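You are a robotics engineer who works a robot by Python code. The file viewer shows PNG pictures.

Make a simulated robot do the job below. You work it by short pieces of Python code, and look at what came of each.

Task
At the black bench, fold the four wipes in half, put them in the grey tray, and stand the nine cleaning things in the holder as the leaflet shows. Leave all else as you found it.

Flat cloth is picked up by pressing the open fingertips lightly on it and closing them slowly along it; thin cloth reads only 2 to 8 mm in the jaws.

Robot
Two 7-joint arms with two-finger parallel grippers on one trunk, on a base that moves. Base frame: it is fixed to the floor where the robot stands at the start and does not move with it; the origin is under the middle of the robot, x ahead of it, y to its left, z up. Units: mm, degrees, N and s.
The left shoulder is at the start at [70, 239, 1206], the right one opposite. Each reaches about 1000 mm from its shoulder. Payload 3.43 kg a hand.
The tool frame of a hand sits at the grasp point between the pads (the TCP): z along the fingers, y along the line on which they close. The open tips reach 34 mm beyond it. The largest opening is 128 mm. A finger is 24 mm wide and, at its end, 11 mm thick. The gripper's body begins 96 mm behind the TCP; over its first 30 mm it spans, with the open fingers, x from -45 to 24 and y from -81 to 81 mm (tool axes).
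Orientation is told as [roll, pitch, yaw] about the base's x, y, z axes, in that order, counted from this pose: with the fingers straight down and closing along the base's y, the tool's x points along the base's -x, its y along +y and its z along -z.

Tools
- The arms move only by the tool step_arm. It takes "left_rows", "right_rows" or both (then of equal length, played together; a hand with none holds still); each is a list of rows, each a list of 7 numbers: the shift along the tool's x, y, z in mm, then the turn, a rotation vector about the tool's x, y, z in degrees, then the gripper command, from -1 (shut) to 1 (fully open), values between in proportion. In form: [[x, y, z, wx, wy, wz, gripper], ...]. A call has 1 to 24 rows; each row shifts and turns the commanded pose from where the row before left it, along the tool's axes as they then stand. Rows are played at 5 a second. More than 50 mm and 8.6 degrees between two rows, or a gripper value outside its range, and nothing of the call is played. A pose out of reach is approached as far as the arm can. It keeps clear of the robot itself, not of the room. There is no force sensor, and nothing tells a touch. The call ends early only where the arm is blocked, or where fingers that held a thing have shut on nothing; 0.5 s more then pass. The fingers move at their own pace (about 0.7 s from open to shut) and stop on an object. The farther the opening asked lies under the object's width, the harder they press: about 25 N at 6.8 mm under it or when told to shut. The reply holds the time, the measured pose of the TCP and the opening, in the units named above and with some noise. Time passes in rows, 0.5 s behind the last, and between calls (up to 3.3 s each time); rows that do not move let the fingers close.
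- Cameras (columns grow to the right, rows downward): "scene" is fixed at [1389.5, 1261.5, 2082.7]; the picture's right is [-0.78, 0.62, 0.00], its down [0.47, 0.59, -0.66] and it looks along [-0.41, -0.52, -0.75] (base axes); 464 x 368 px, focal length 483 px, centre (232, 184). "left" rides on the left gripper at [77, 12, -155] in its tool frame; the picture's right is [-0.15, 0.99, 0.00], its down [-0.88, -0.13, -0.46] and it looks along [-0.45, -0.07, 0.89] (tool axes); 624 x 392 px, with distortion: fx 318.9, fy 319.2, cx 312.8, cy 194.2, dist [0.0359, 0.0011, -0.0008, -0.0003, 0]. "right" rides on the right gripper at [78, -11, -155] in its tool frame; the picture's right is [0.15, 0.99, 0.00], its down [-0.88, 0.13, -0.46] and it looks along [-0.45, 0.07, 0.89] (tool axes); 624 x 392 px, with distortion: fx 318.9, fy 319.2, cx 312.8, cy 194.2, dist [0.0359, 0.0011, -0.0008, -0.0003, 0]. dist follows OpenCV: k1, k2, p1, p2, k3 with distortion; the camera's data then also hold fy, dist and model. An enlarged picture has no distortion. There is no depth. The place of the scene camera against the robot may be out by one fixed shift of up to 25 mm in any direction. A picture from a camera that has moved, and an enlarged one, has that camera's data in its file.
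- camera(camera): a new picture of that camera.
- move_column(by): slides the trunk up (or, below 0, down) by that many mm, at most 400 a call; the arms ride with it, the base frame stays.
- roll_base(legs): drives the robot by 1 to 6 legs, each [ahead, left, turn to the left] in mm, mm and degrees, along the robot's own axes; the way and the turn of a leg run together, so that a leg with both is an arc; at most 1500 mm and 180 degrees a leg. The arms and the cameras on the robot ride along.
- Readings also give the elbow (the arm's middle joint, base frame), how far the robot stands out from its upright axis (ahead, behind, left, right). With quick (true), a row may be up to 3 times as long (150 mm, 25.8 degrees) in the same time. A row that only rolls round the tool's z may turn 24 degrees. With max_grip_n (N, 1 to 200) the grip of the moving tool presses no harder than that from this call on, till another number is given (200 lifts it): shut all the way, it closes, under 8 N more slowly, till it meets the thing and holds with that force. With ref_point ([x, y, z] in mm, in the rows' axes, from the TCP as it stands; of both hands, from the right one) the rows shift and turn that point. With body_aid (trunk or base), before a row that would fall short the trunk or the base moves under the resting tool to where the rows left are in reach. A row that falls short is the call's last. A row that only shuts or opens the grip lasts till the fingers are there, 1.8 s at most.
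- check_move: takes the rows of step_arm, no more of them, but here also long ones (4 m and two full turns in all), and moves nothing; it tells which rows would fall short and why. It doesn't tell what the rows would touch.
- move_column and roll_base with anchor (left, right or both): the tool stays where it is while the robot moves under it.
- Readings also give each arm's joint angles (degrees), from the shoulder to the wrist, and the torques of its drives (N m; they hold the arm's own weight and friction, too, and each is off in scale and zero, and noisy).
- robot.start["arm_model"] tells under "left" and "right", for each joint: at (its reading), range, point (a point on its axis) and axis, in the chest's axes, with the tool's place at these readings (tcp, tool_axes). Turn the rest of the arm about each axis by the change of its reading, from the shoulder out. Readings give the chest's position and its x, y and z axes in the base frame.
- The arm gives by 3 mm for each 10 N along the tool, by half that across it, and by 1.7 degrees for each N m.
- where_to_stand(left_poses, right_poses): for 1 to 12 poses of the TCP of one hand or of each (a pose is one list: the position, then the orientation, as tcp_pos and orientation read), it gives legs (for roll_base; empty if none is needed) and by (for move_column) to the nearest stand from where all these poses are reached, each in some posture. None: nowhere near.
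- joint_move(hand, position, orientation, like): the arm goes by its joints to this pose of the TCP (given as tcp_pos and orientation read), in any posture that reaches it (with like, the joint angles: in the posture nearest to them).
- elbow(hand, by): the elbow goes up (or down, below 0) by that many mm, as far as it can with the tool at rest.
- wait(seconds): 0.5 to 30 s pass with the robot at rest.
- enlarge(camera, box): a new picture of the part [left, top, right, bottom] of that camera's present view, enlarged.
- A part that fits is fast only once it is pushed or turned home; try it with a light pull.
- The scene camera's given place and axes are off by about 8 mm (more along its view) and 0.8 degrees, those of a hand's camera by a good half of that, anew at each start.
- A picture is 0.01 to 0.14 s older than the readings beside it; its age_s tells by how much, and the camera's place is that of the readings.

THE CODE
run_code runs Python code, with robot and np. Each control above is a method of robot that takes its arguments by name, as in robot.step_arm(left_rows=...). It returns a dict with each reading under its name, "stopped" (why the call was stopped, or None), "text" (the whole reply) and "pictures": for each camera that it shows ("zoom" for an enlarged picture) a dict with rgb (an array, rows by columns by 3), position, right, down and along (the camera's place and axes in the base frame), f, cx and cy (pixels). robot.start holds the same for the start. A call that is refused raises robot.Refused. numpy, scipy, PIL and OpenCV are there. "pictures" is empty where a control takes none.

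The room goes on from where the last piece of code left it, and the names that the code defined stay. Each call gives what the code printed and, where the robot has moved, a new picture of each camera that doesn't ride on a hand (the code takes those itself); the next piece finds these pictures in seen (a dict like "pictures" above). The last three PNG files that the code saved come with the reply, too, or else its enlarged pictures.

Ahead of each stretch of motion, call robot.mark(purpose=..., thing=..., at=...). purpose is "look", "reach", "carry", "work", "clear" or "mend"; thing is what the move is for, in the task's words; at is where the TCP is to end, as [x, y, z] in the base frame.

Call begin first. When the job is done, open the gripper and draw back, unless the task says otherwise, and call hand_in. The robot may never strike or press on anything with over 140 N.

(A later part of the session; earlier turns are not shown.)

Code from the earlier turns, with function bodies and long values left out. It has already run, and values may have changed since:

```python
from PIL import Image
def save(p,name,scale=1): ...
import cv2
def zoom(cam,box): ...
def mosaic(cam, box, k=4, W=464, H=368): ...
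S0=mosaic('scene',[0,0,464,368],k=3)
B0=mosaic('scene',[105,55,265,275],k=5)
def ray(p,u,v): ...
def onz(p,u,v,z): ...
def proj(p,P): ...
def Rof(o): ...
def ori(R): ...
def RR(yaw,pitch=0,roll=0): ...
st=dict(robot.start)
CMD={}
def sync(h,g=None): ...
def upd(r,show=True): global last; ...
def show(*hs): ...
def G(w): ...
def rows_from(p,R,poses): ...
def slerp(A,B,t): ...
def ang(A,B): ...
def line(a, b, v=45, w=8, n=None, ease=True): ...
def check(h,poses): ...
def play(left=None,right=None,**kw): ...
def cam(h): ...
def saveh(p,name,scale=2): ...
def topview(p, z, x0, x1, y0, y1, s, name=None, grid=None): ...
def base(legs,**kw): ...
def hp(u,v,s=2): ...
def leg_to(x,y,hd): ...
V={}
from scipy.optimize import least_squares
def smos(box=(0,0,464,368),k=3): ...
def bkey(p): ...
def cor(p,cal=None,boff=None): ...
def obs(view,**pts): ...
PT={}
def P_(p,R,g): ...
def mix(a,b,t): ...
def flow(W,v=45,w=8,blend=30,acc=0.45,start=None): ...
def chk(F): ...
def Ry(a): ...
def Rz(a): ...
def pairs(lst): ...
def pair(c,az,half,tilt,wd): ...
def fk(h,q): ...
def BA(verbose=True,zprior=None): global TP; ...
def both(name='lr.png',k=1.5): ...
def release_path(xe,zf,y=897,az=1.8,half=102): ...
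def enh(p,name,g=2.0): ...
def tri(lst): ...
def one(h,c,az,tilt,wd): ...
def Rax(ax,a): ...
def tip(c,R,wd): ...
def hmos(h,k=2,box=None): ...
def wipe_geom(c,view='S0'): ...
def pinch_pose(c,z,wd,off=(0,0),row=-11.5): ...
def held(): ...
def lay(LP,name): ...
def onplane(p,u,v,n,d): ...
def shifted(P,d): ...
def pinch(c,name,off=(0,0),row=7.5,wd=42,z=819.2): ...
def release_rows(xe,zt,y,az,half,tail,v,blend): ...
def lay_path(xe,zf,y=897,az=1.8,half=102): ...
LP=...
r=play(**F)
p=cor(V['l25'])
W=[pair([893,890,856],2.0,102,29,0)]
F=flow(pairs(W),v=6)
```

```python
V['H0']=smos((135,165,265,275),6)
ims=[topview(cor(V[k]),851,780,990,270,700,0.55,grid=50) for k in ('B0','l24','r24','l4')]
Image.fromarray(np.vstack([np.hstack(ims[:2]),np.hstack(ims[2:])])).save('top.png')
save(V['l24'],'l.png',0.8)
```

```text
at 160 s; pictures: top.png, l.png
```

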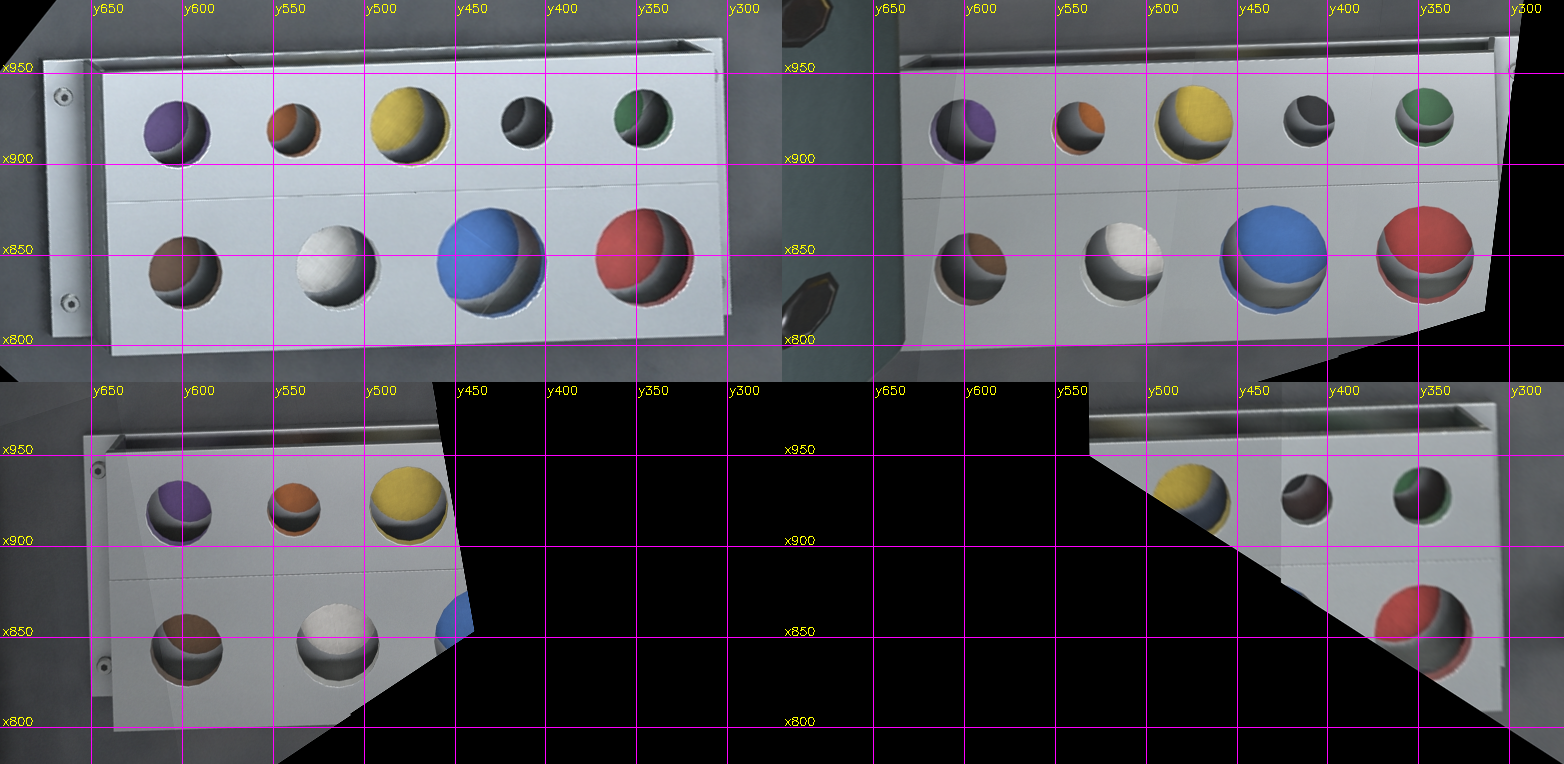

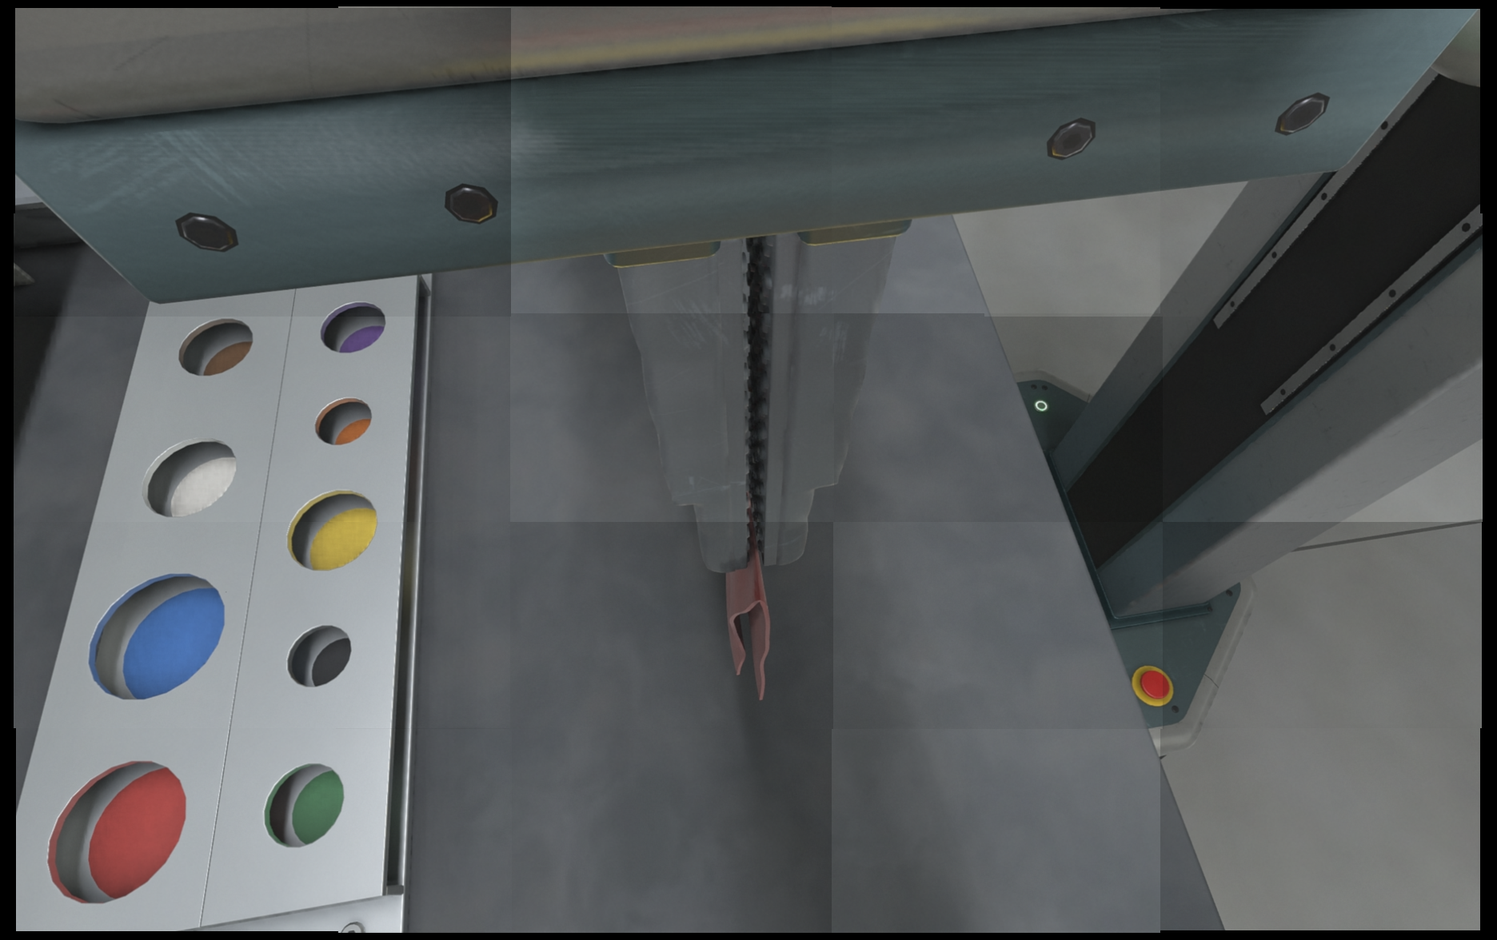

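```python
HOLE={'red':(849.5,346,27),'blue':(846.5,430,30),'white':(844,514,23),'brown':(841.5,598,20),'green':(925.5,347,16.3),'black':(923,410,14.2),'yellow':(921.5,474,21.7),'orange':(919,538,14.7),'purple':(917.5,602,18.2)}
def sample(p,P):
    uv=proj(p,P).astype(np.float32); H_,W_=p['rgb'].shape[:2]
    ok=(uv[:,0]>20)&(uv[:,0]<W_-20)&(uv[:,1]>14)&(uv[:,1]<H_-14)
    return cv2.remap(p['rgb'],uv[:,0].reshape(-1,1),uv[:,1].reshape(-1,1),cv2.INTER_LINEAR).reshape(-1,3).astype(float),ok
def fit_hole(view,c,z,rng=4.5,thr=14,arc=None,fixr=False):
    p=cor(V[view]); x,y,r=c; pts=[]
    rs=np.arange(r+rng+2,r-rng,-0.1)
    for a in np.radians(np.arange(0,360,5) if arc is None else arc):
        d=np.array([np.cos(a),np.sin(a)]); P=np.c_[x+rs*d[0],y+rs*d[1],np.full(len(rs),z)]
        col,ok=sample(p,P)
        if not ok.all(): continue
        ref=np.median(col[:18],0)
        if np.abs(col[:18]-ref).max()>thr or ref.mean()<70 or np.ptp(ref)>30: continue
        dev=np.abs(col-ref).max(1); i=np.argmax(dev>thr)
        if dev[i]<=thr: continue
        pk=dev[i:i+9].max(); j=max(i-6,0)+np.argmax(dev[max(i-6,0):]>pk/2)
        pts.append(P[j,:2])
    pts=np.array(pts)
    if len(pts)<18: return None
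    f=lambda q:np.linalg.norm(pts-q[:2],axis=1)-(r if fixr else q[2])
    s=least_squares(f,[x,y,r],loss='cauchy',f_scale=0.3); e=f(s.x)
    return s.x,int((abs(e)<0.6).sum()),pts
V['l11']['stand']=1
for v in ('B0','l24','r24','l4','r4','r18','l11'):
    for n,c in HOLE.items():
        o=fit_hole(v,c,851)
        if o and o[1]>=34:
            print(v,n,o[0],o[1]); obs(v,**{'h_'+n:proj(cor(V[v]),[[o[0][0],o[0][1],851]])[0]})
obs('l18',**{k:proj(cor(V['l18']),[[*p_,821]])[0] for k,p_ in dict(t_yfl=(1017.5,206.2),t_ynl=(1271,197.6)).items()})
obs('r18',t_yfr=(315,399),t_ynr=(926,489))
obs('r22',t_rfr=(314,411),t_rnr=(918,503))
obs('l22',**{k:proj(cor(V['l22']),[[*p_,821]])[0] for k,p_ in dict(t_rfl=(1035,-110.7),t_rnl=(1287.7,-105.5)).items()})
obs('l13',**{k:proj(cor(V['l13']),[[*p_,821]])[0] for k,p_ in dict(t_gfl=(1017,506.7),t_gnl=(1269.2,516.2)).items()})
obs('r13',**{k:proj(cor(V['r13']),[[*p_,821]])[0] for k,p_ in dict(t_gfr=(1005,755.5),t_gnr=(1257.4,765.5)).items()})
BA(zprior={'t':(821.3,0.7)})
for n in HOLE: print(n,PT.get('h_'+n))
```

```text
B0 red [848.5 345.6  27.2] 59
B0 blue [845.7 429.8  30.2] 58
B0 white [842.9 513.9  23.1] 56
B0 brown [840.1 598.2  20.2] 65
B0 green [924.9 346.2  16.3] 55
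B0 black [922.6 410.3  14.4] 54
B0 yellow [920.2 474.6  22.2] 63
B0 orange [918.4 538.7  14.9] 58
B0 purple [916.  602.7  18.6] 69
l24 red [849.9 346.6  26.8] 69
l24 blue [847.2 430.   29.8] 62
l24 white [844.4 513.6  23. ] 58
l24 brown [842.  597.1  20.2] 60
l24 green [925.6 346.9  16.2] 65
l24 black [923.5 410.5  14.2] 61
l24 yellow [921.5 474.   21.8] 69
l24 orange [919.5 537.4  14.7] 62
l24 purple [917.6 600.8  18.1] 55
r24 white [845.1 514.6  23. ] 54
r24 brown [842.7 597.6  19.9] 67
r24 yellow [921.9 475.4  21.7] 57
r24 orange [919.9 538.8  14.7] 72
r24 purple [917.7 602.2  18.2] 69
l4 red [851.6 347.7  27.2] 43
l4 green [927.6 348.   16.2] 60
l4 black [925.4 411.5  14.2] 48
l4 yellow [923.5 475.3  21.8] 40
r4 green [926.7 349.5  17.1] 34
r4 black [923.9 414.7  15.1] 34
r18 yellow [924.2 472.9  21.4] 39
r18 orange [922.1 535.9  14.4] 54
l11 brown [837.7 600.5  19.7] 43
cal {'left': array([ 0.81,  3.28, -3.01,  0.2 , -0.49,  0.04]), 'right': array([-1.91,  3.44,  2.31,  0.23,  0.12, -0.11]), 'scene': array([ 4.68,  8.28,  8.36, -0.15,  0.72,  0.04])}
z {'h': 847.7, 't': 821.2} sd [0.65 0.55] boff {1: array([0.  , 0.29, 0.08]), 2: array([-0.24,  0.01,  0.11]), 3: array([-0.13, -1.38,  0.03]), 4: array([ 0.3 , -0.88,  0.02])} tp [  11.49   64.74   33.78   22.83 -104.46   53.63   29.44]
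B0 rms 0.36 worst h_yellow 0.7
S0 rms 0.55 worst t_bfl 1.5
l11 rms 0.27 worst h_brown 0.4
l13 rms 0.21 worst t_gfl 0.3
l18 rms 0.16 worst t_ynl 0.3
l22 rms 0.10 worst t_rnl 0.2
l24 rms 0.25 worst h_purple 0.6
l4 rms 0.38 worst t_gfl 1.0
l5 rms 0.39 worst t_gnr 0.9
r13 rms 0.17 worst t_gnr 0.3
r18 rms 0.16 worst h_yellow 0.4
r22 rms 0.28 worst t_rnr 0.5
r24 rms 0.34 worst h_brown 1.0
r4 rms 0.65 worst p_labr 2.0
r5 rms 0.33 worst t_bnr 0.8
tooll4 rms 0.76 worst  1.6
toolr4 rms 0.58 worst  1.3
red [848.  345.5 847.7]
blue [845.4 429.5 847.7]
white [842.7 513.6 847.7]
brown [840.3 597.8 847.7]
green [924.5 345.7 847.8]
black [922.1 410.  847.6]
yellow [920.2 474.  847.6]
orange [918.2 537.9 847.7]
purple [916.1 601.9 847.7]
at 160 s; pictures: none, as the robot has not moved
```

```python
for n in HOLE: HOLE[n]=(PT['h_'+n][0],PT['h_'+n][1],HOLE[n][2]+0.1)
ZT=820.
p=cor(B0)
meas={'red':((289,243),63,(271,71),57),'blue':((338,407),76,(323,238),70),'white':((173,417),60,(151,272),28),'yellow':((246,481),56,(241,398),59),
      'brown':((290,579),54,(276,453),29),'black':((95,504),35,(76,395),33),'purple':((146,567),49,(132,476),51),'orange':((104,680),42,(87,589),32)}
BOT={}
for n,(b,wb,t,wt) in meas.items():
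    P=onz(p,*b,ZT); dep=(P-p['position'])@p['along']; r_=wb/2*dep/p['f']
    d=P[:2]-p['position'][:2]; d/=np.linalg.norm(d); c=P[:2]+d*r_
    T=onplane(p,*t,[*d,0],c@d); rt=wt/2*((T-p['position'])@p['along'])/p['f']
    BOT[n]=dict(c=T[:2].copy(),r=r_,h=T[2]-ZT,rc=rt); print(n,'base',c,'top',T,'dia %.1f cap %.1f h %.1f'%(2*r_,2*rt,T[2]-ZT),'hole',2*HOLE[n][2])
for z in (890,900,910,920): print(z,onz(p,130,241,z))
V['B1']=smos((105,55,200,200),6); save(V['B1'],'s.png',1.4)
```

```text
red base [635.3 -97.9] top [632.8 -96.5 966.6] dia 50.4 cap 43.4 h 146.6 hole 54.2
blue base [709.7  81. ] top [707.   82.5 958.1] dia 56.9 cap 49.9 h 138.1 hole 60.2
white base [816.9  18.3] top [813.7  19.7 940.8] dia 44.7 cap 20.0 h 120.8 hole 46.2
yellow base [811.  110.6] top [805.9 113.2 882.6] dia 40.7 cap 42.1 h 62.6 hole 43.6
brown base [839.8 212.7] top [837.2 214.  924.7] dia 37.9 cap 19.5 h 104.7 hole 40.2
black base [913.3  69.5] top [909.6  70.9 914.7] dia 25.2 cap 22.9 h 94.7 hole 28.599999999999998
purple base [914.8 141.2] top [911.6 142.6 892.9] dia 34.5 cap 35.0 h 72.9 hole 36.6
orange base [993.1 215.8] top [990.1 216.9 895.4] dia 28.4 cap 21.0 h 75.4 hole 29.599999999999998
890 [781.6 -76.8 890. ]
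900 [786.8 -65.5 900. ]
910 [791.9 -54.1 910. ]
920 [797.  -42.8 920. ]
at 160 s; pictures: s.png
```

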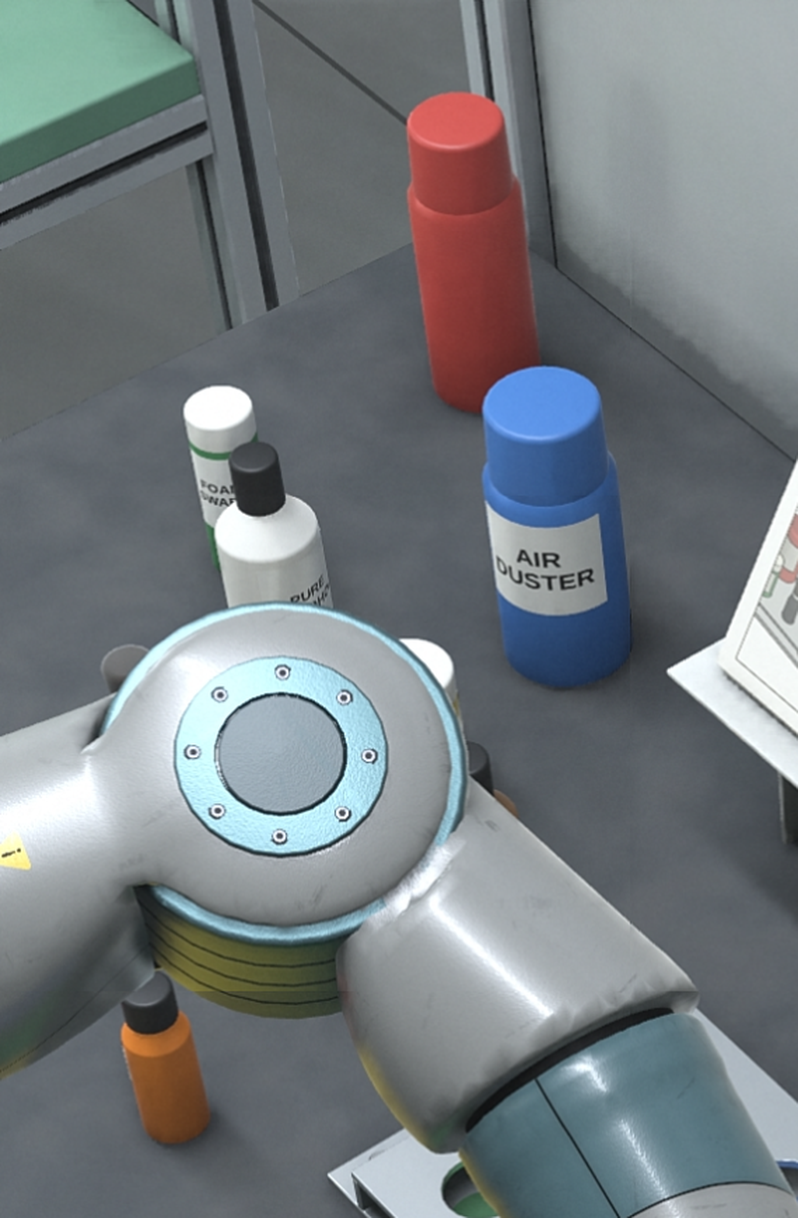

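```python
def totool(p,u,v,x=11.5):
    p=cor(p,None,{}); n=p['R'][:,0]; P=onplane(p,u,v,n,p['tcp']@n+x); return p['R'].T@(P-p['tcp'])
print('w',V['l5']['w'])
for uv in [(551,483),(520,484),(510,470),(494,433),(470,431),(445,385),(410,320),(364,241),(349,236),(131,252),(1120,140)]: print(uv,totool(V['l5'],*uv,x=11.5 if 355<uv[0]<600 else 22))
p=cor(S0)
print('wall junction',[onz(p,u,v,820) for u,v in[(512,258),(560,298),(1100,738),(1290,888)]])
# leaflet: bottom corners on the shelf; shelf height from its leg
print('leg foot',onz(p,857,697,820))
f_=onz(p,857,697,820); d=f_[:2]-p['position'][:2]; d/=np.linalg.norm(d)
print('shelf corner',tri([('l11',(926,508)),('S0',(835,648))]),tri([('l11',(970,630)),('S0',(835,625))]))
zs=tri([('l11',(926,508)),('S0',(835,648))])[0][2]
print([onz(p,u,v,zs) for u,v in[(553,405),(835,648),(989,538)]],[onz(p,u,v,zs+2) for u,v in[(576,408),(835,625)]])
A_,B_=onz(p,576,408,zs+2),onz(p,835,625,zs+2); e=(B_-A_)/np.linalg.norm(B_-A_)
print('leaflet top',onplane(p,674,151,e,A_@e),onplane(p,980,358,e,B_@e))
```

```text
w 49.0
(551, 483) [11.5 25.  34. ]
(520, 484) [11.5 34.3 31.1]
(510, 470) [11.5 35.3 18.4]
(494, 433) [11.5 35.  -8.1]
(470, 431) [ 11.5  40.5 -11.2]
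(445, 385) [ 11.5  40.5 -35.6]
(410, 320) [ 11.5  40.5 -60.5]
(364, 241) [ 11.5  41.  -81.9]
(349, 236) [ 22.   38.  -94.3]
(131, 252) [ 22.   63.7 -95.9]
(1120, 140) [ 22.  -65.1 -95.6]
wall junction [array([ 559.3, -149.7,  820. ]), array([557.2, -38.1, 820. ]), array([529.9, 884.1, 820. ]), array([ 518.9, 1110.8,  820. ])]
leg foot [691.1 690.3 820. ]
shelf corner (array([741.6, 694.6, 951.8]), [array([-3.1, -1.3]), array([-0.4, -0.4])]) (array([727.6, 678.9, 960.4]), [array([0.5, 0.3]), array([0.1, 0.1])])
[array([758.9, 247. , 951.8]), array([741.6, 695.2, 951.8]), array([520.6, 689. , 951.8])] [array([742.7, 268.7, 953.8]), array([723.7, 675.4, 953.8])]
leaflet top [ 597.4  261.9 1222.5] [ 570.7  668.3 1210.8]
at 160 s; pictures: none, as the robot has not moved
```

```python
bx,by,bh=st['robot x, y, heading']; goal=np.array([1445,400.]); d=np.array([goal[0]-bx,goal[1]-by,0])
a=pair([894,890,857],2,102,29,16); b=pair([910,890,871],2,102,27,18); c=pair([930,885,950],2,102,14,34)
look=P_([905,30,1085],RR(178),G(74))
WL=[b['left'],c['left'],P_([965,600,1050],RR(120,0),G(55)),(look[0]-d,look[1],look[2])]
WR=[b['right'],c['right'],P_([1030,1060,1020],RR(100),G(50)),P_([1125,1125,1020],RR(110),G(60))]
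F=flow({'left':WL,'right':WR},v=[14,32,48,48],blend=[10,50,150],start=a)
F={h:[mix(tuple(CMD[h]),a[h],0.6),a[h],a[h]]+F[h] for h in F}
n,txt=chk(F); print(n,txt)
print(robot.where_to_stand(left_poses=[[640,-94,905,*ori(Rax([-0.32,0.95,0],12)@RR(199))],[840,598,905,0,0,90],[990,217,895,0,0,150],[848,345,1040,0,0,180]])['text'])
if txt=='every row is in reach':
    robot.mark(purpose='clear',thing='red wipe',at=F['left'][-1][0].tolist())
    r=play(**F); show()
    V['S27']=smos((240,230,380,360),5); save(V['S27'],'s.png')
```

```text
20 every row is in reach
legs: [[225.0, 225.0, 0.0]]
by: 100.0
left t 165.9 [983.1, 264.4, 1085.7] [0.2, 0.1, 177.9] w 72.3 q [117.7, 56.9, -109.1, 108.1, 105.2, -89.8, 44.4] elb [1241.0, 42.0, 1316.0]
right t 165.9 [1124.2, 1124.2, 1019.9] [-0.1, -0.1, 109.9] w 60.3 q [84.7, 92.2, -75.5, 127.1, -84.4, 97.3, -72.4] elb [1412.0, 1300.0, 1212.0]
at 166 s; pictures: scene, s.png
```

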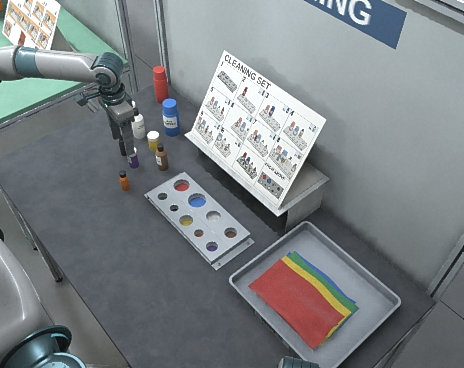

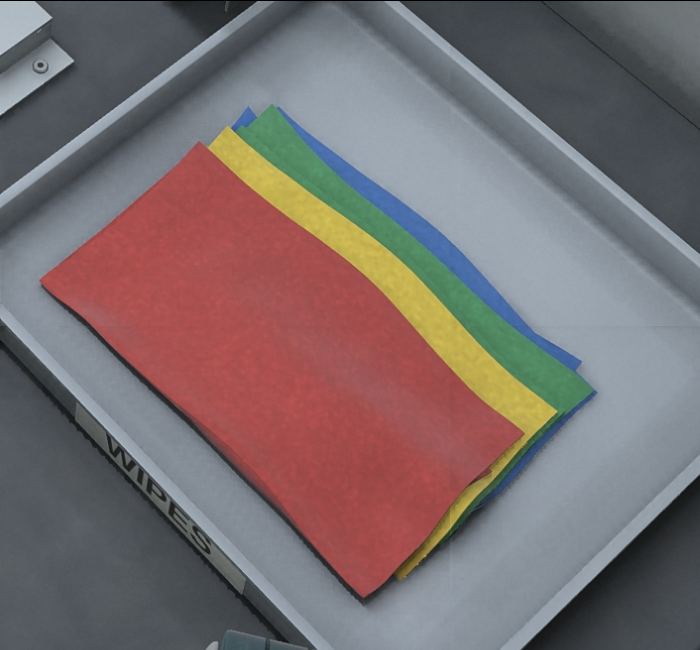

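```python
V['l27']=hmos('left',3)
robot.mark(purpose='reach',thing='red can',at=look[0].tolist())
base([leg_to(goal[0],goal[1],-178)]); STAND=5; show()
V['l28']=hmos('left',3); V['r28']=hmos('right',2)
save(V['l27'],'l.png',0.8); save(V['l28'],'l2.png',0.8)
```

```text
[1450.1, 405.4, -178.1] [610.0, 300.0, 660.0, 740.0] t 168.5
left t 168.5 [905.9, 32.6, 1085.4] [0.2, 0.1, 177.9] w 72.3 q [117.7, 56.9, -109.1, 108.1, 105.2, -89.8, 44.4] elb [1164.0, -190.0, 1316.0]
right t 168.5 [1048.1, 892.4, 1019.9] [-0.1, -0.1, 109.8] w 60.3 q [84.7, 92.2, -75.5, 127.1, -84.4, 97.3, -72.4] elb [1336.0, 1068.0, 1212.0]
at 169 s; pictures: scene, l.png, l2.png
```

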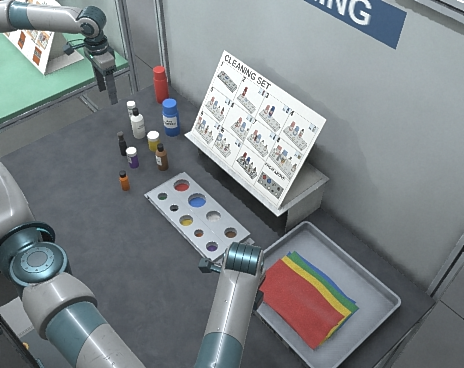

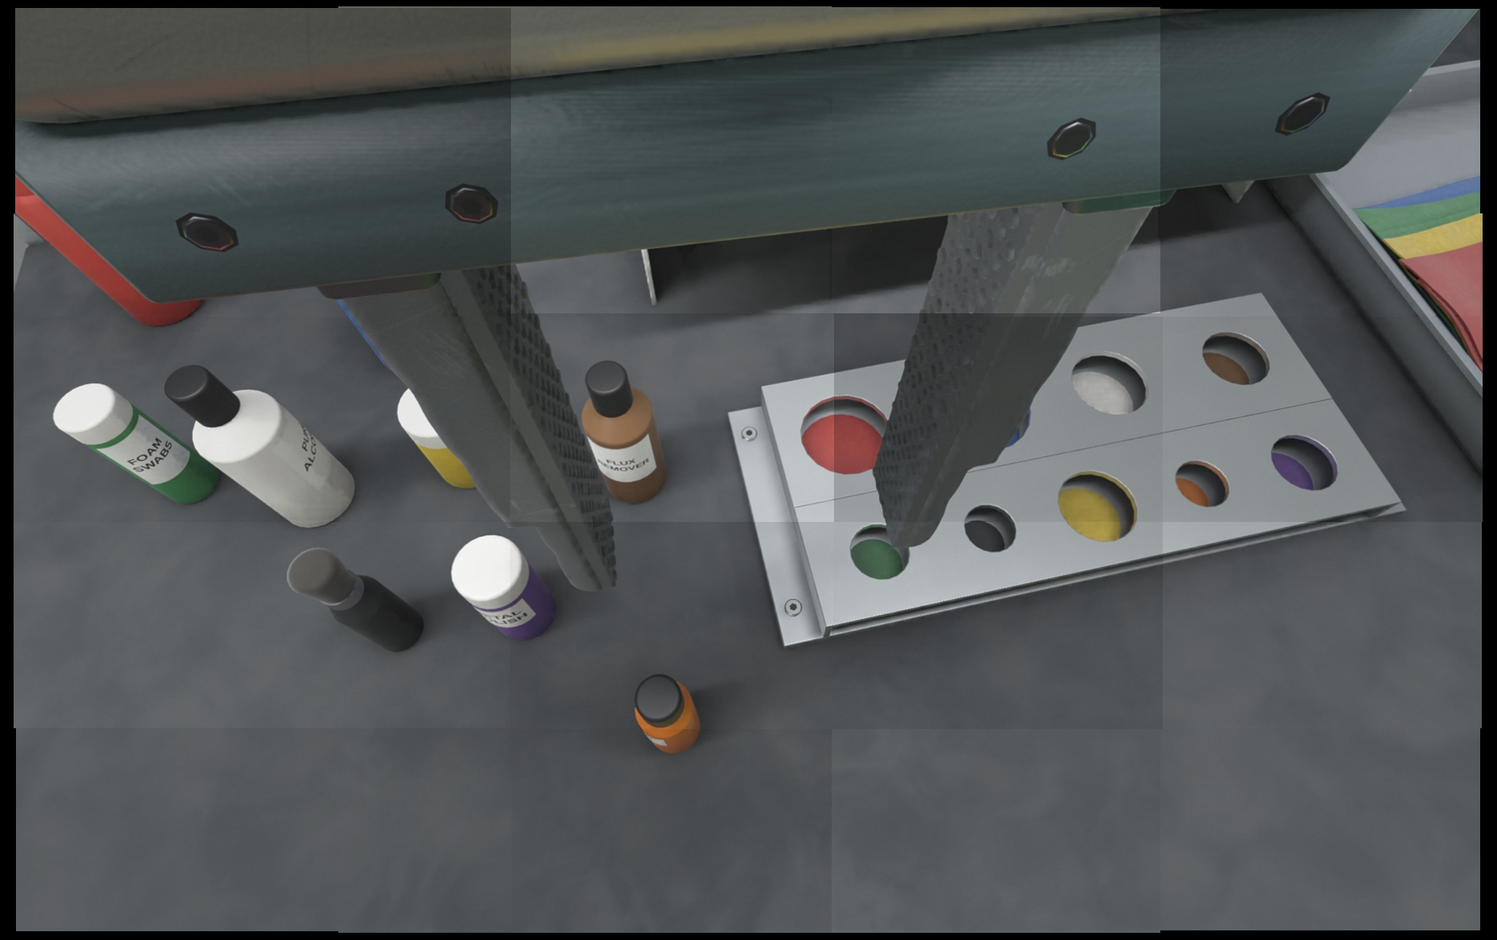

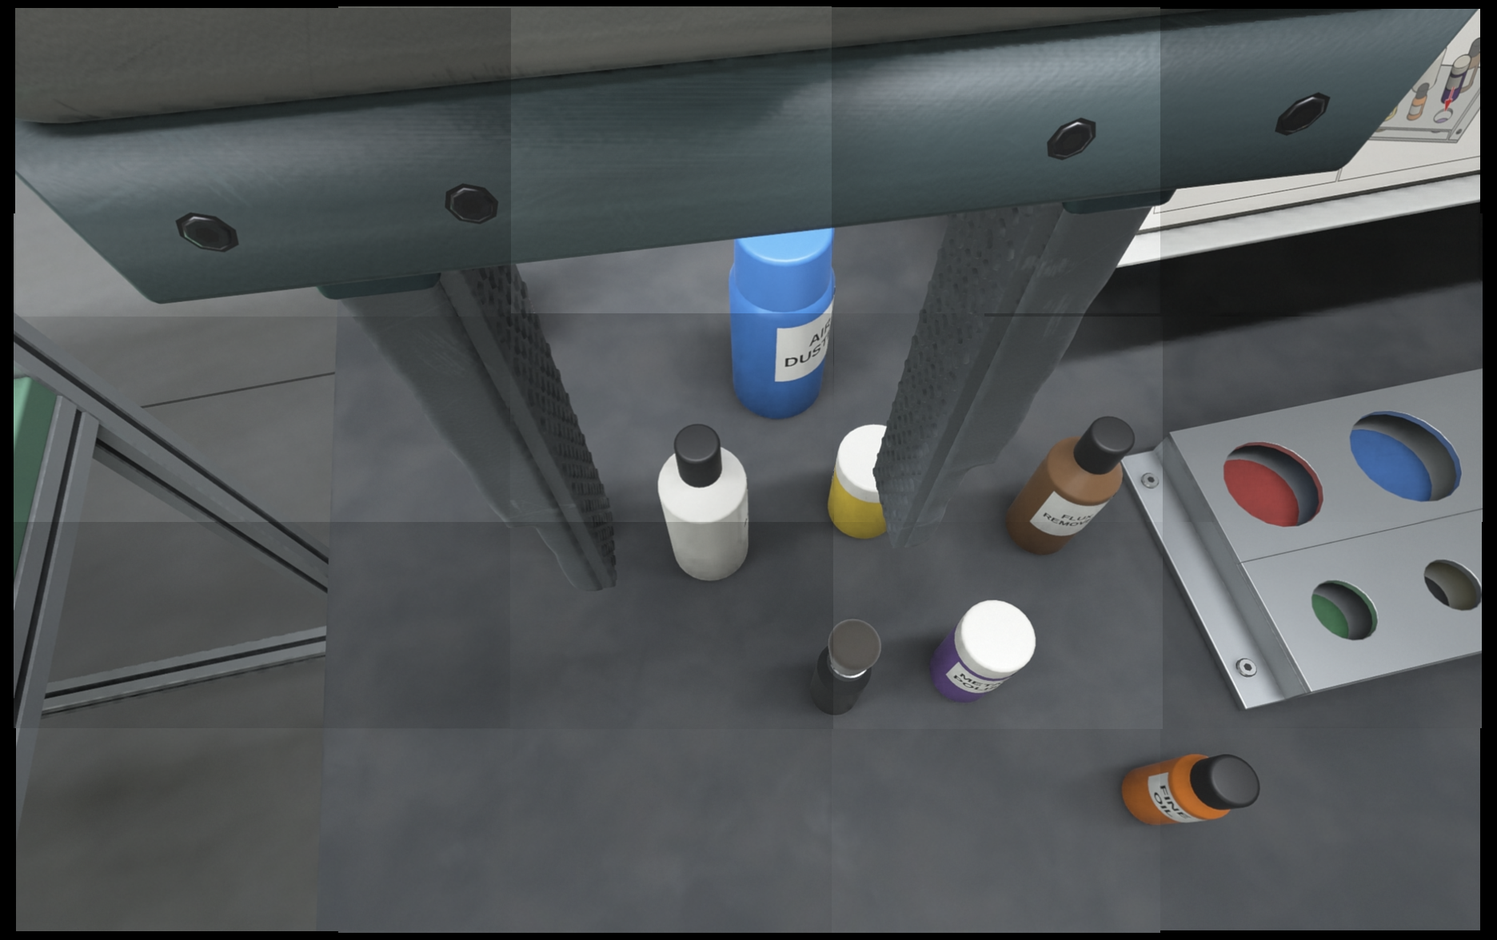

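```python
V['B2']=smos((105,55,200,200),6)
for v,ns in (('l27',('red','white','brown','green','black','yellow','orange','purple')),('l28',('red','blue','green','black')),('r28',HOLE)):
    for n in ns:
        o=fit_hole(v,HOLE[n],847.7,rng=3.5)
        if o and o[1]>=38:
            print(v,n,o[0],o[1]); obs(v,**{'h_'+n:proj(cor(V[v]),[[o[0][0],o[0][1],847.7]])[0]})
BA(zprior={'t':(821.3,0.7)})
for n in HOLE: HOLE[n]=(PT['h_'+n][0],PT['h_'+n][1],HOLE[n][2])
s8=lambda u,v:((u+0.5)/0.8-0.5,(v+0.5)/0.8-0.5)
tops={'red':[('B0',(271,71)),('l4',(1214,87))],'blue':[('B0',(323,238))],'white':[('B0',(151,272)),('l27',s8(187,384)),('l28',s8(697,443))],
'green':[('B0',(130,241)),('l27',s8(88,408))],'yellow':[('B0',(241,398)),('l4',(1113,267))],'brown':[('B0',(276,453)),('l27',s8(606,378)),('l28',s8(1110,438)),('l4',(1167,286))],
'black':[('B0',(76,395)),('l27',s8(315,573)),('l28',s8(854,644))],'purple':[('B0',(132,476)),('l27',s8(490,568)),('l28',s8(996,637))],'orange':[('B0',(87,589)),('l27',s8(658,695)),('l28',s8(1232,780))]}
BOT['green']=dict(r=14.3,rc=15)
for n,o in tops.items():
    if len(o)>1:
        X,e=tri(o); print(n,X,e); BOT[n]['c']=X[:2].copy(); BOT[n]['h']=X[2]-ZT
```

```text
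l27 red [849.  345.2  27.3] 50
l27 white [843.7 512.7  23.2] 51
l27 brown [841.4 596.   20. ] 60
l27 green [925.1 345.2  16.3] 47
l27 black [923.2 409.1  14.3] 60
l27 yellow [921.2 472.8  21.8] 59
l27 orange [919.1 536.6  14.7] 57
l27 purple [917.1 600.4  18.1] 57
l28 red [849.3 345.6  27. ] 62
l28 blue [846.7 429.2  29.9] 61
l28 green [925.2 345.8  16.2] 61
l28 black [923.3 409.6  14.2] 48
cal {'left': array([ 0.55,  3.6 , -3.36,  0.28, -0.42, -0.  ]), 'right': array([-1.83,  3.67,  2.  ,  0.26,  0.13, -0.1 ]), 'scene': array([ 4.46,  9.1 ,  7.79, -0.1 ,  0.74,  0.07])}
z {'h': 848.0, 't': 821.4} sd [0.62 0.54] boff {1: array([-0.23,  0.16,  0.05]), 2: array([-0.7 , -0.2 ,  0.09]), 3: array([-0.78, -2.18,  0.  ]), 4: array([-0.24, -1.78, -0.07]), 5: array([-1.31, -0.38,  0.02])} tp [  11.52   64.88   33.92   22.31 -103.96   54.42   29.87]
B0 rms 0.36 worst h_purple 0.7
S0 rms 0.56 worst t_bfl 1.5
l11 rms 0.38 worst h_brown 0.5
l13 rms 0.19 worst t_gfl 0.4
l18 rms 0.17 worst t_ynl 0.3
l22 rms 0.09 worst t_rnl 0.2
l24 rms 0.29 worst h_green 0.8
l27 rms 0.59 worst h_brown 1.2
l28 rms 0.17 worst h_green 0.3
l4 rms 0.43 worst t_gfl 1.3
l5 rms 0.48 worst t_gnr 1.2
r13 rms 0.31 worst t_gnr 0.6
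r18 rms 0.21 worst h_yellow 0.5
r22 rms 0.24 worst t_rnr 0.4
r24 rms 0.44 worst h_brown 0.8
r4 rms 0.67 worst p_labr 2.3
r5 rms 0.28 worst t_bnr 0.6
tooll4 rms 0.76 worst  1.5
toolr4 rms 0.59 worst  1.3
red [632.6 -95.9 968.1] [array([-0.3, -0.1]), array([0.2, 0.1])]
white [815.4  23.8 944.7] [array([-0.4,  0.8]), array([-0.6, -1.5]), array([-0.4, -0.2])]
green [792.9 -50.9 911.7] [array([0.1, 2.1]), array([-3.9, -2.5])]
yellow [804.1 111.4 880.9] [array([0.5, 0.2]), array([-0.3, -0.3])]
brown [838.9 216.5 928.3] [array([-1.2,  0. ]), array([-1.1,  1. ]), array([ 0.8, -2.6]), array([0.4, 0.9])]
black [910.9  75.5 918.5] [array([0.3, 1.3]), array([-3.1, -2.1]), array([0.9, 1.2])]
purple [913.1 145.4 894.5] [array([-0.5,  2.5]), array([-4.9, -1.1]), array([ 2.2, -2.2])]
orange [990.1 219.5 898.8] [array([ 0.7, -0.2]), array([-0.5,  2.1]), array([ 0.2, -0.8])]
at 169 s; pictures: 916_zoom.png, 917_zoom.png, 918_zoom.png
```

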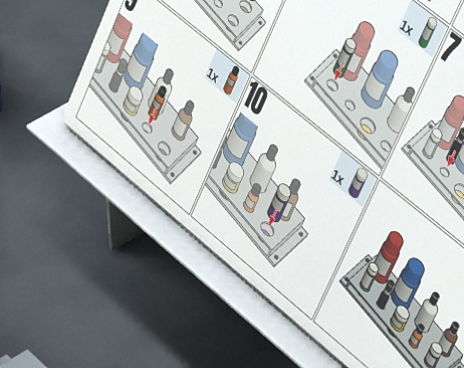

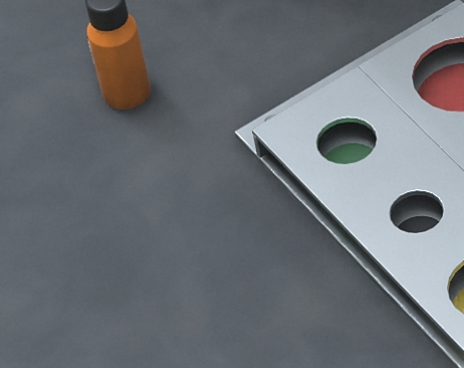

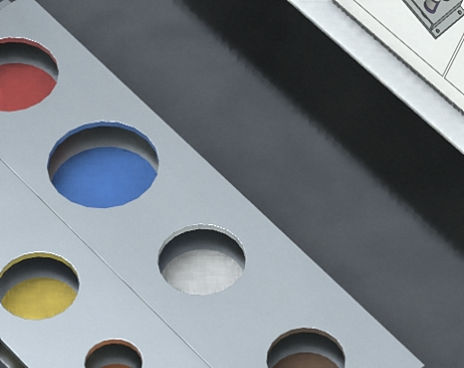

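```python
def side_edges(p,c,r,z0,z1,rng=3.5):
    o=p['position']; d=np.array(c)-o[:2]; D=np.linalg.norm(d); a0=np.arctan2(d[1],d[0]); out=[]
    if D<r*1.3: return out
    for s in (1,-1):
        a=a0+s*np.arcsin(r/D); t=np.array([np.cos(a),np.sin(a)]); nrm=s*np.array([-t[1],t[0]]); L=np.sqrt(D*D-r*r); T=o[:2]+t*L
        offs=np.arange(-rng,rng,0.1); prof=[]
        for z in np.linspace(z0,z1,14):
            col,ok=sample(p,np.c_[T+offs[:,None]*nrm,np.full(len(offs),z)])
            if ok.all(): prof.append(np.linalg.norm(np.gradient(cv2.GaussianBlur(col,(1,7),1.5),axis=0),axis=1))
        if len(prof)<8: continue
        m=np.median(prof,0); i=np.argmax(m)
        if 2<i<len(offs)-3 and m[i]>3*np.median(m) and m[i]>0.7:
            Q=T+offs[i]*nrm; tt=(Q-o[:2])/np.linalg.norm(Q-o[:2]); out.append((s*np.array([-tt[1],tt[0]]),Q,offs[i],m[i],s))
    return out
def fit_cyl(n,views,z0,z1,c=None,r=None,verbose=True,rng=3.5):
    c=BOT[n]['c'] if c is None else c; r=BOT[n]['r'] if r is None else r
    for it in range(2):
        E=[(v,)+e for v in views for e in side_edges(cor(V[v]),c,r,z0,z1,rng)]
        f=lambda q:np.r_[[(e[2]-q[:2])@e[1]-q[2] for e in E],(q[:2]-BOT[n]['c'])*0.08]
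        s=least_squares(f,[*c,r],loss='cauchy',f_scale=0.4); c=s.x[:2]; r=s.x[2]
    if verbose: print(n,c,'dia %.1f'%(2*r),'hole %.1f'%(2*HOLE[n][2]),[(e[0],round(float(x),1)) for e,x in zip(E,f(s.x))])
    return c,r
ZR={'red':(830,915),'blue':(830,905),'white':(830,890),'brown':(828,885),'green':(828,885),'black':(828,865),'yellow':(826,860),'orange':(826,868),'purple':(826,870)}
VW={'red':['B2','l4','l27'],'blue':['B2','l4','l28'],'white':['B2','l27','l28'],'brown':['B2','l4','l27','l28'],'green':['B2','l27'],'black':['B2','l27','l28'],'yellow':['B2','l4','l27','l28'],'orange':['B2','l27','l28','r22','l4'],'purple':['B2','l27','l28','l4','r22']}
for n in ZR: BOT[n]['c'],BOT[n]['r']=fit_cyl(n,VW[n],*ZR[n])
def circ(c,r,z): a=np.linspace(0,2*np.pi,40); return np.c_[c[0]+r*np.cos(a),c[1]+r*np.sin(a),np.full(40,z)]
def draw(p,curves,col=(0,255,255),im=None):
    im=p['rgb'].copy() if im is None else im
    for C in curves: cv2.polylines(im,[np.round(proj(p,C)*16).astype(np.int32)],False,col,1,cv2.LINE_AA,4)
    return im
def botcurves(): return [circ(b['c'],b['r'],ZT) for b in BOT.values()]+[circ(b['c'],b['rc'],ZT+b['h']) for b in BOT.values()]
Image.fromarray(draw(cor(V['l27']),botcurves())[250:1000,:1000]).save('l.png'); Image.fromarray(draw(cor(V['l28']),botcurves())[250:1100,700:1700]).save('l2.png'); Image.fromarray(draw(cor(V['B2']),botcurves())).save('s.png')
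```

```text
red [635.8 -91.5] dia 51.1 hole 54.2 [('B2', 0.1), ('B2', 0.0), ('l4', -0.0), ('l27', -0.1)]
blue [708.9  85.5] dia 57.9 hole 60.2 [('B2', -0.1), ('B2', -0.2), ('l4', -1.8), ('l28', 0.2), ('l28', 0.2)]
white [815.4  23.9] dia 44.5 hole 46.2 [('B2', 0.3), ('B2', 0.1), ('l27', -0.3), ('l27', -0.1), ('l28', 0.0), ('l28', -0.0)]
brown [839.3 216.9] dia 38.2 hole 40.2 [('B2', -0.0), ('B2', 0.0), ('l4', 0.2), ('l4', 0.0), ('l27', -0.1), ('l27', 0.0), ('l28', -0.0), ('l28', -0.1)]
green [796.6 -48.6] dia 26.2 hole 32.8 [('B2', 0.1), ('l27', -0.1), ('l27', -0.0)]
black [910.6  75.5] dia 25.7 hole 28.6 [('B2', 0.1), ('B2', -0.3), ('l27', -0.2), ('l27', 0.1), ('l28', 0.2), ('l28', 0.1)]
yellow [808.  117.5] dia 41.6 hole 43.6 [('B2', -0.0), ('l4', 0.2), ('l27', -0.1), ('l28', 0.0)]
orange [990.7 218.7] dia 26.9 hole 29.6 [('B2', 0.4), ('B2', -0.2), ('l27', -0.6), ('l27', 0.9), ('l28', 0.1), ('l28', -0.2), ('r22', 0.3), ('r22', 0.0), ('l4', -0.1)]
purple [913.5 145.2] dia 34.0 hole 36.6 [('B2', 0.1), ('B2', -0.1), ('l27', -0.1), ('l27', 0.5), ('l28', 0.1), ('l4', -0.1), ('r22', -1.6)]
at 169 s; pictures: l.png, l2.png, s.png
```

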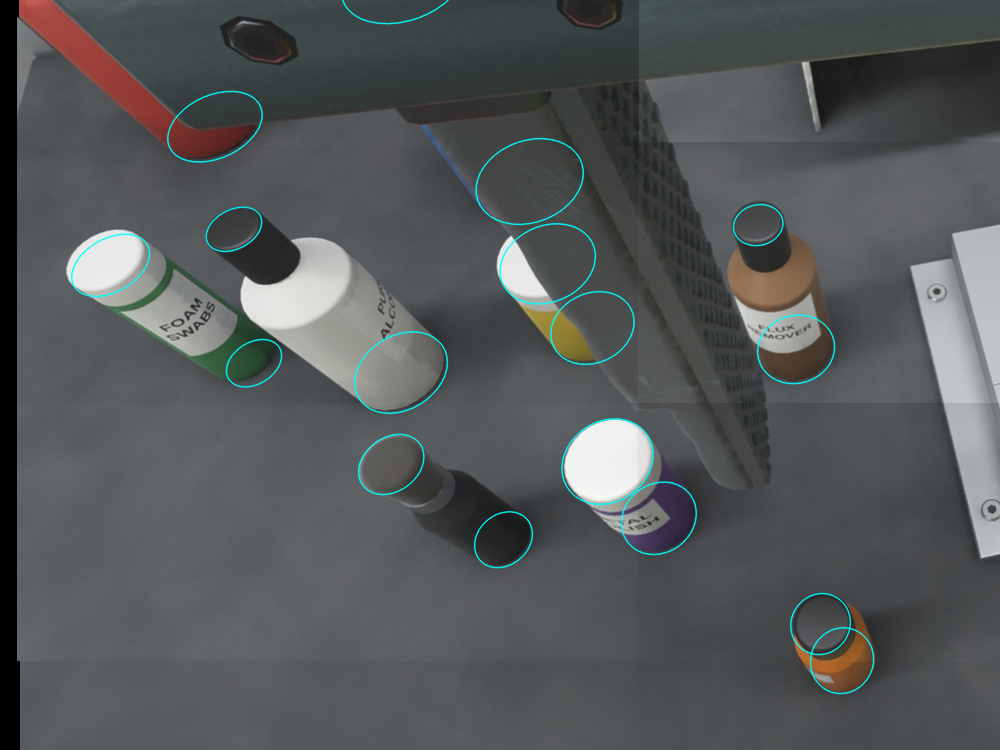

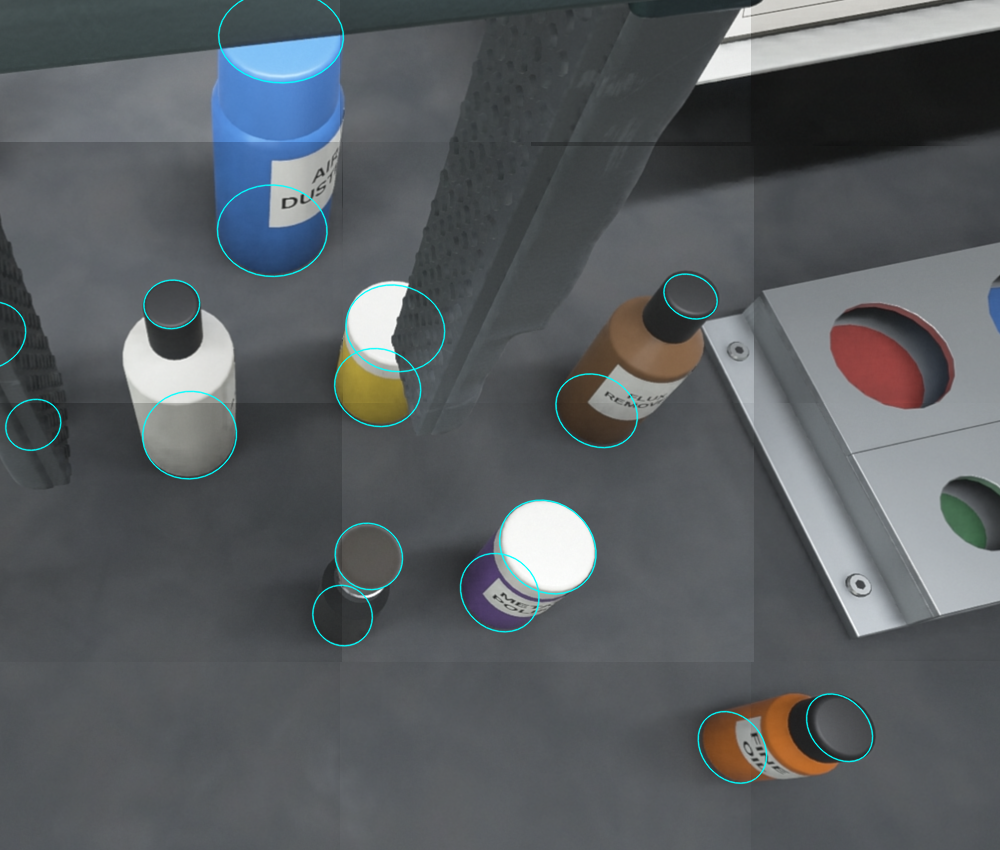

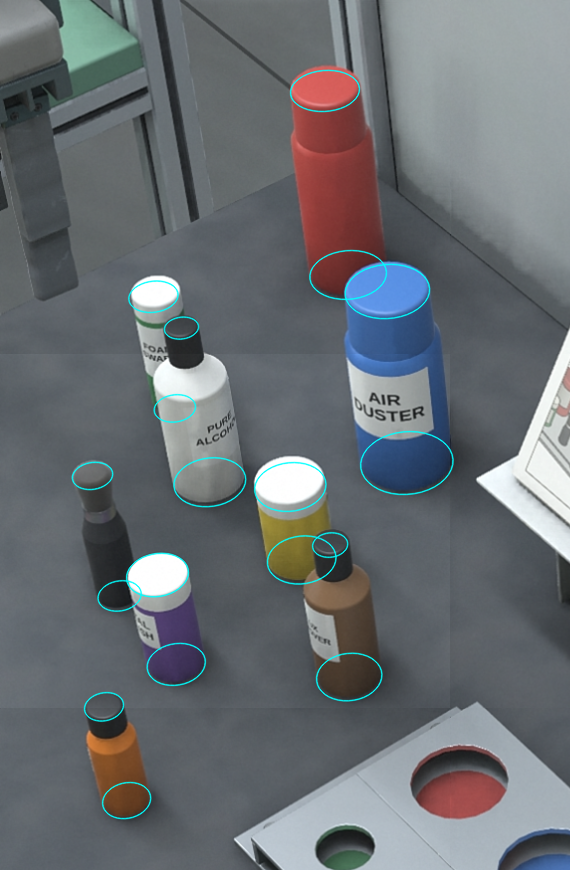

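```python
for n,h_ in dict(red=150,blue=140,white=125,brown=108,green=95,black=98,yellow=66,orange=79,purple=75).items(): BOT[n]['h']=h_
BOT['green']['c']=np.array([795.,-48.5]); BOT['green']['r']=15; BOT['red']['r']=25.8
def unwrap(v,n):
    p=cor(V[v]); b=BOT[n]; A,Z=np.meshgrid(np.radians(np.arange(-180,180,1.)),np.linspace(ZT+b['h']*0.8,ZT+5,70))
    P=np.c_[b['c'][0]+b['r']*np.cos(A.ravel()),b['c'][1]+b['r']*np.sin(A.ravel()),Z.ravel()]
    col,ok=sample(p,P); vis=((p['position'][:2]-P[:,:2])*np.c_[np.cos(A.ravel()),np.sin(A.ravel())]).sum(1)>0
    col[~(ok&vis)]=0; im=col.reshape(70,360,3).astype(np.uint8).copy()
    for a in range(0,360,45): im[:8,a]=(255,0,255)
    cv2.putText(im,n+' '+v,(2,66),0,0.4,(255,255,0),1); return im
rows_=[np.hstack([unwrap(v,n) for v in ('B2','l27','l28','r22' if n in('orange','purple') else 'l4')]) for n in ('red','blue','white','brown','green','yellow','orange','purple')]
Image.fromarray(np.vstack(rows_)).save('top.png')
```

```text
at 169 s; pictures: top.png
```

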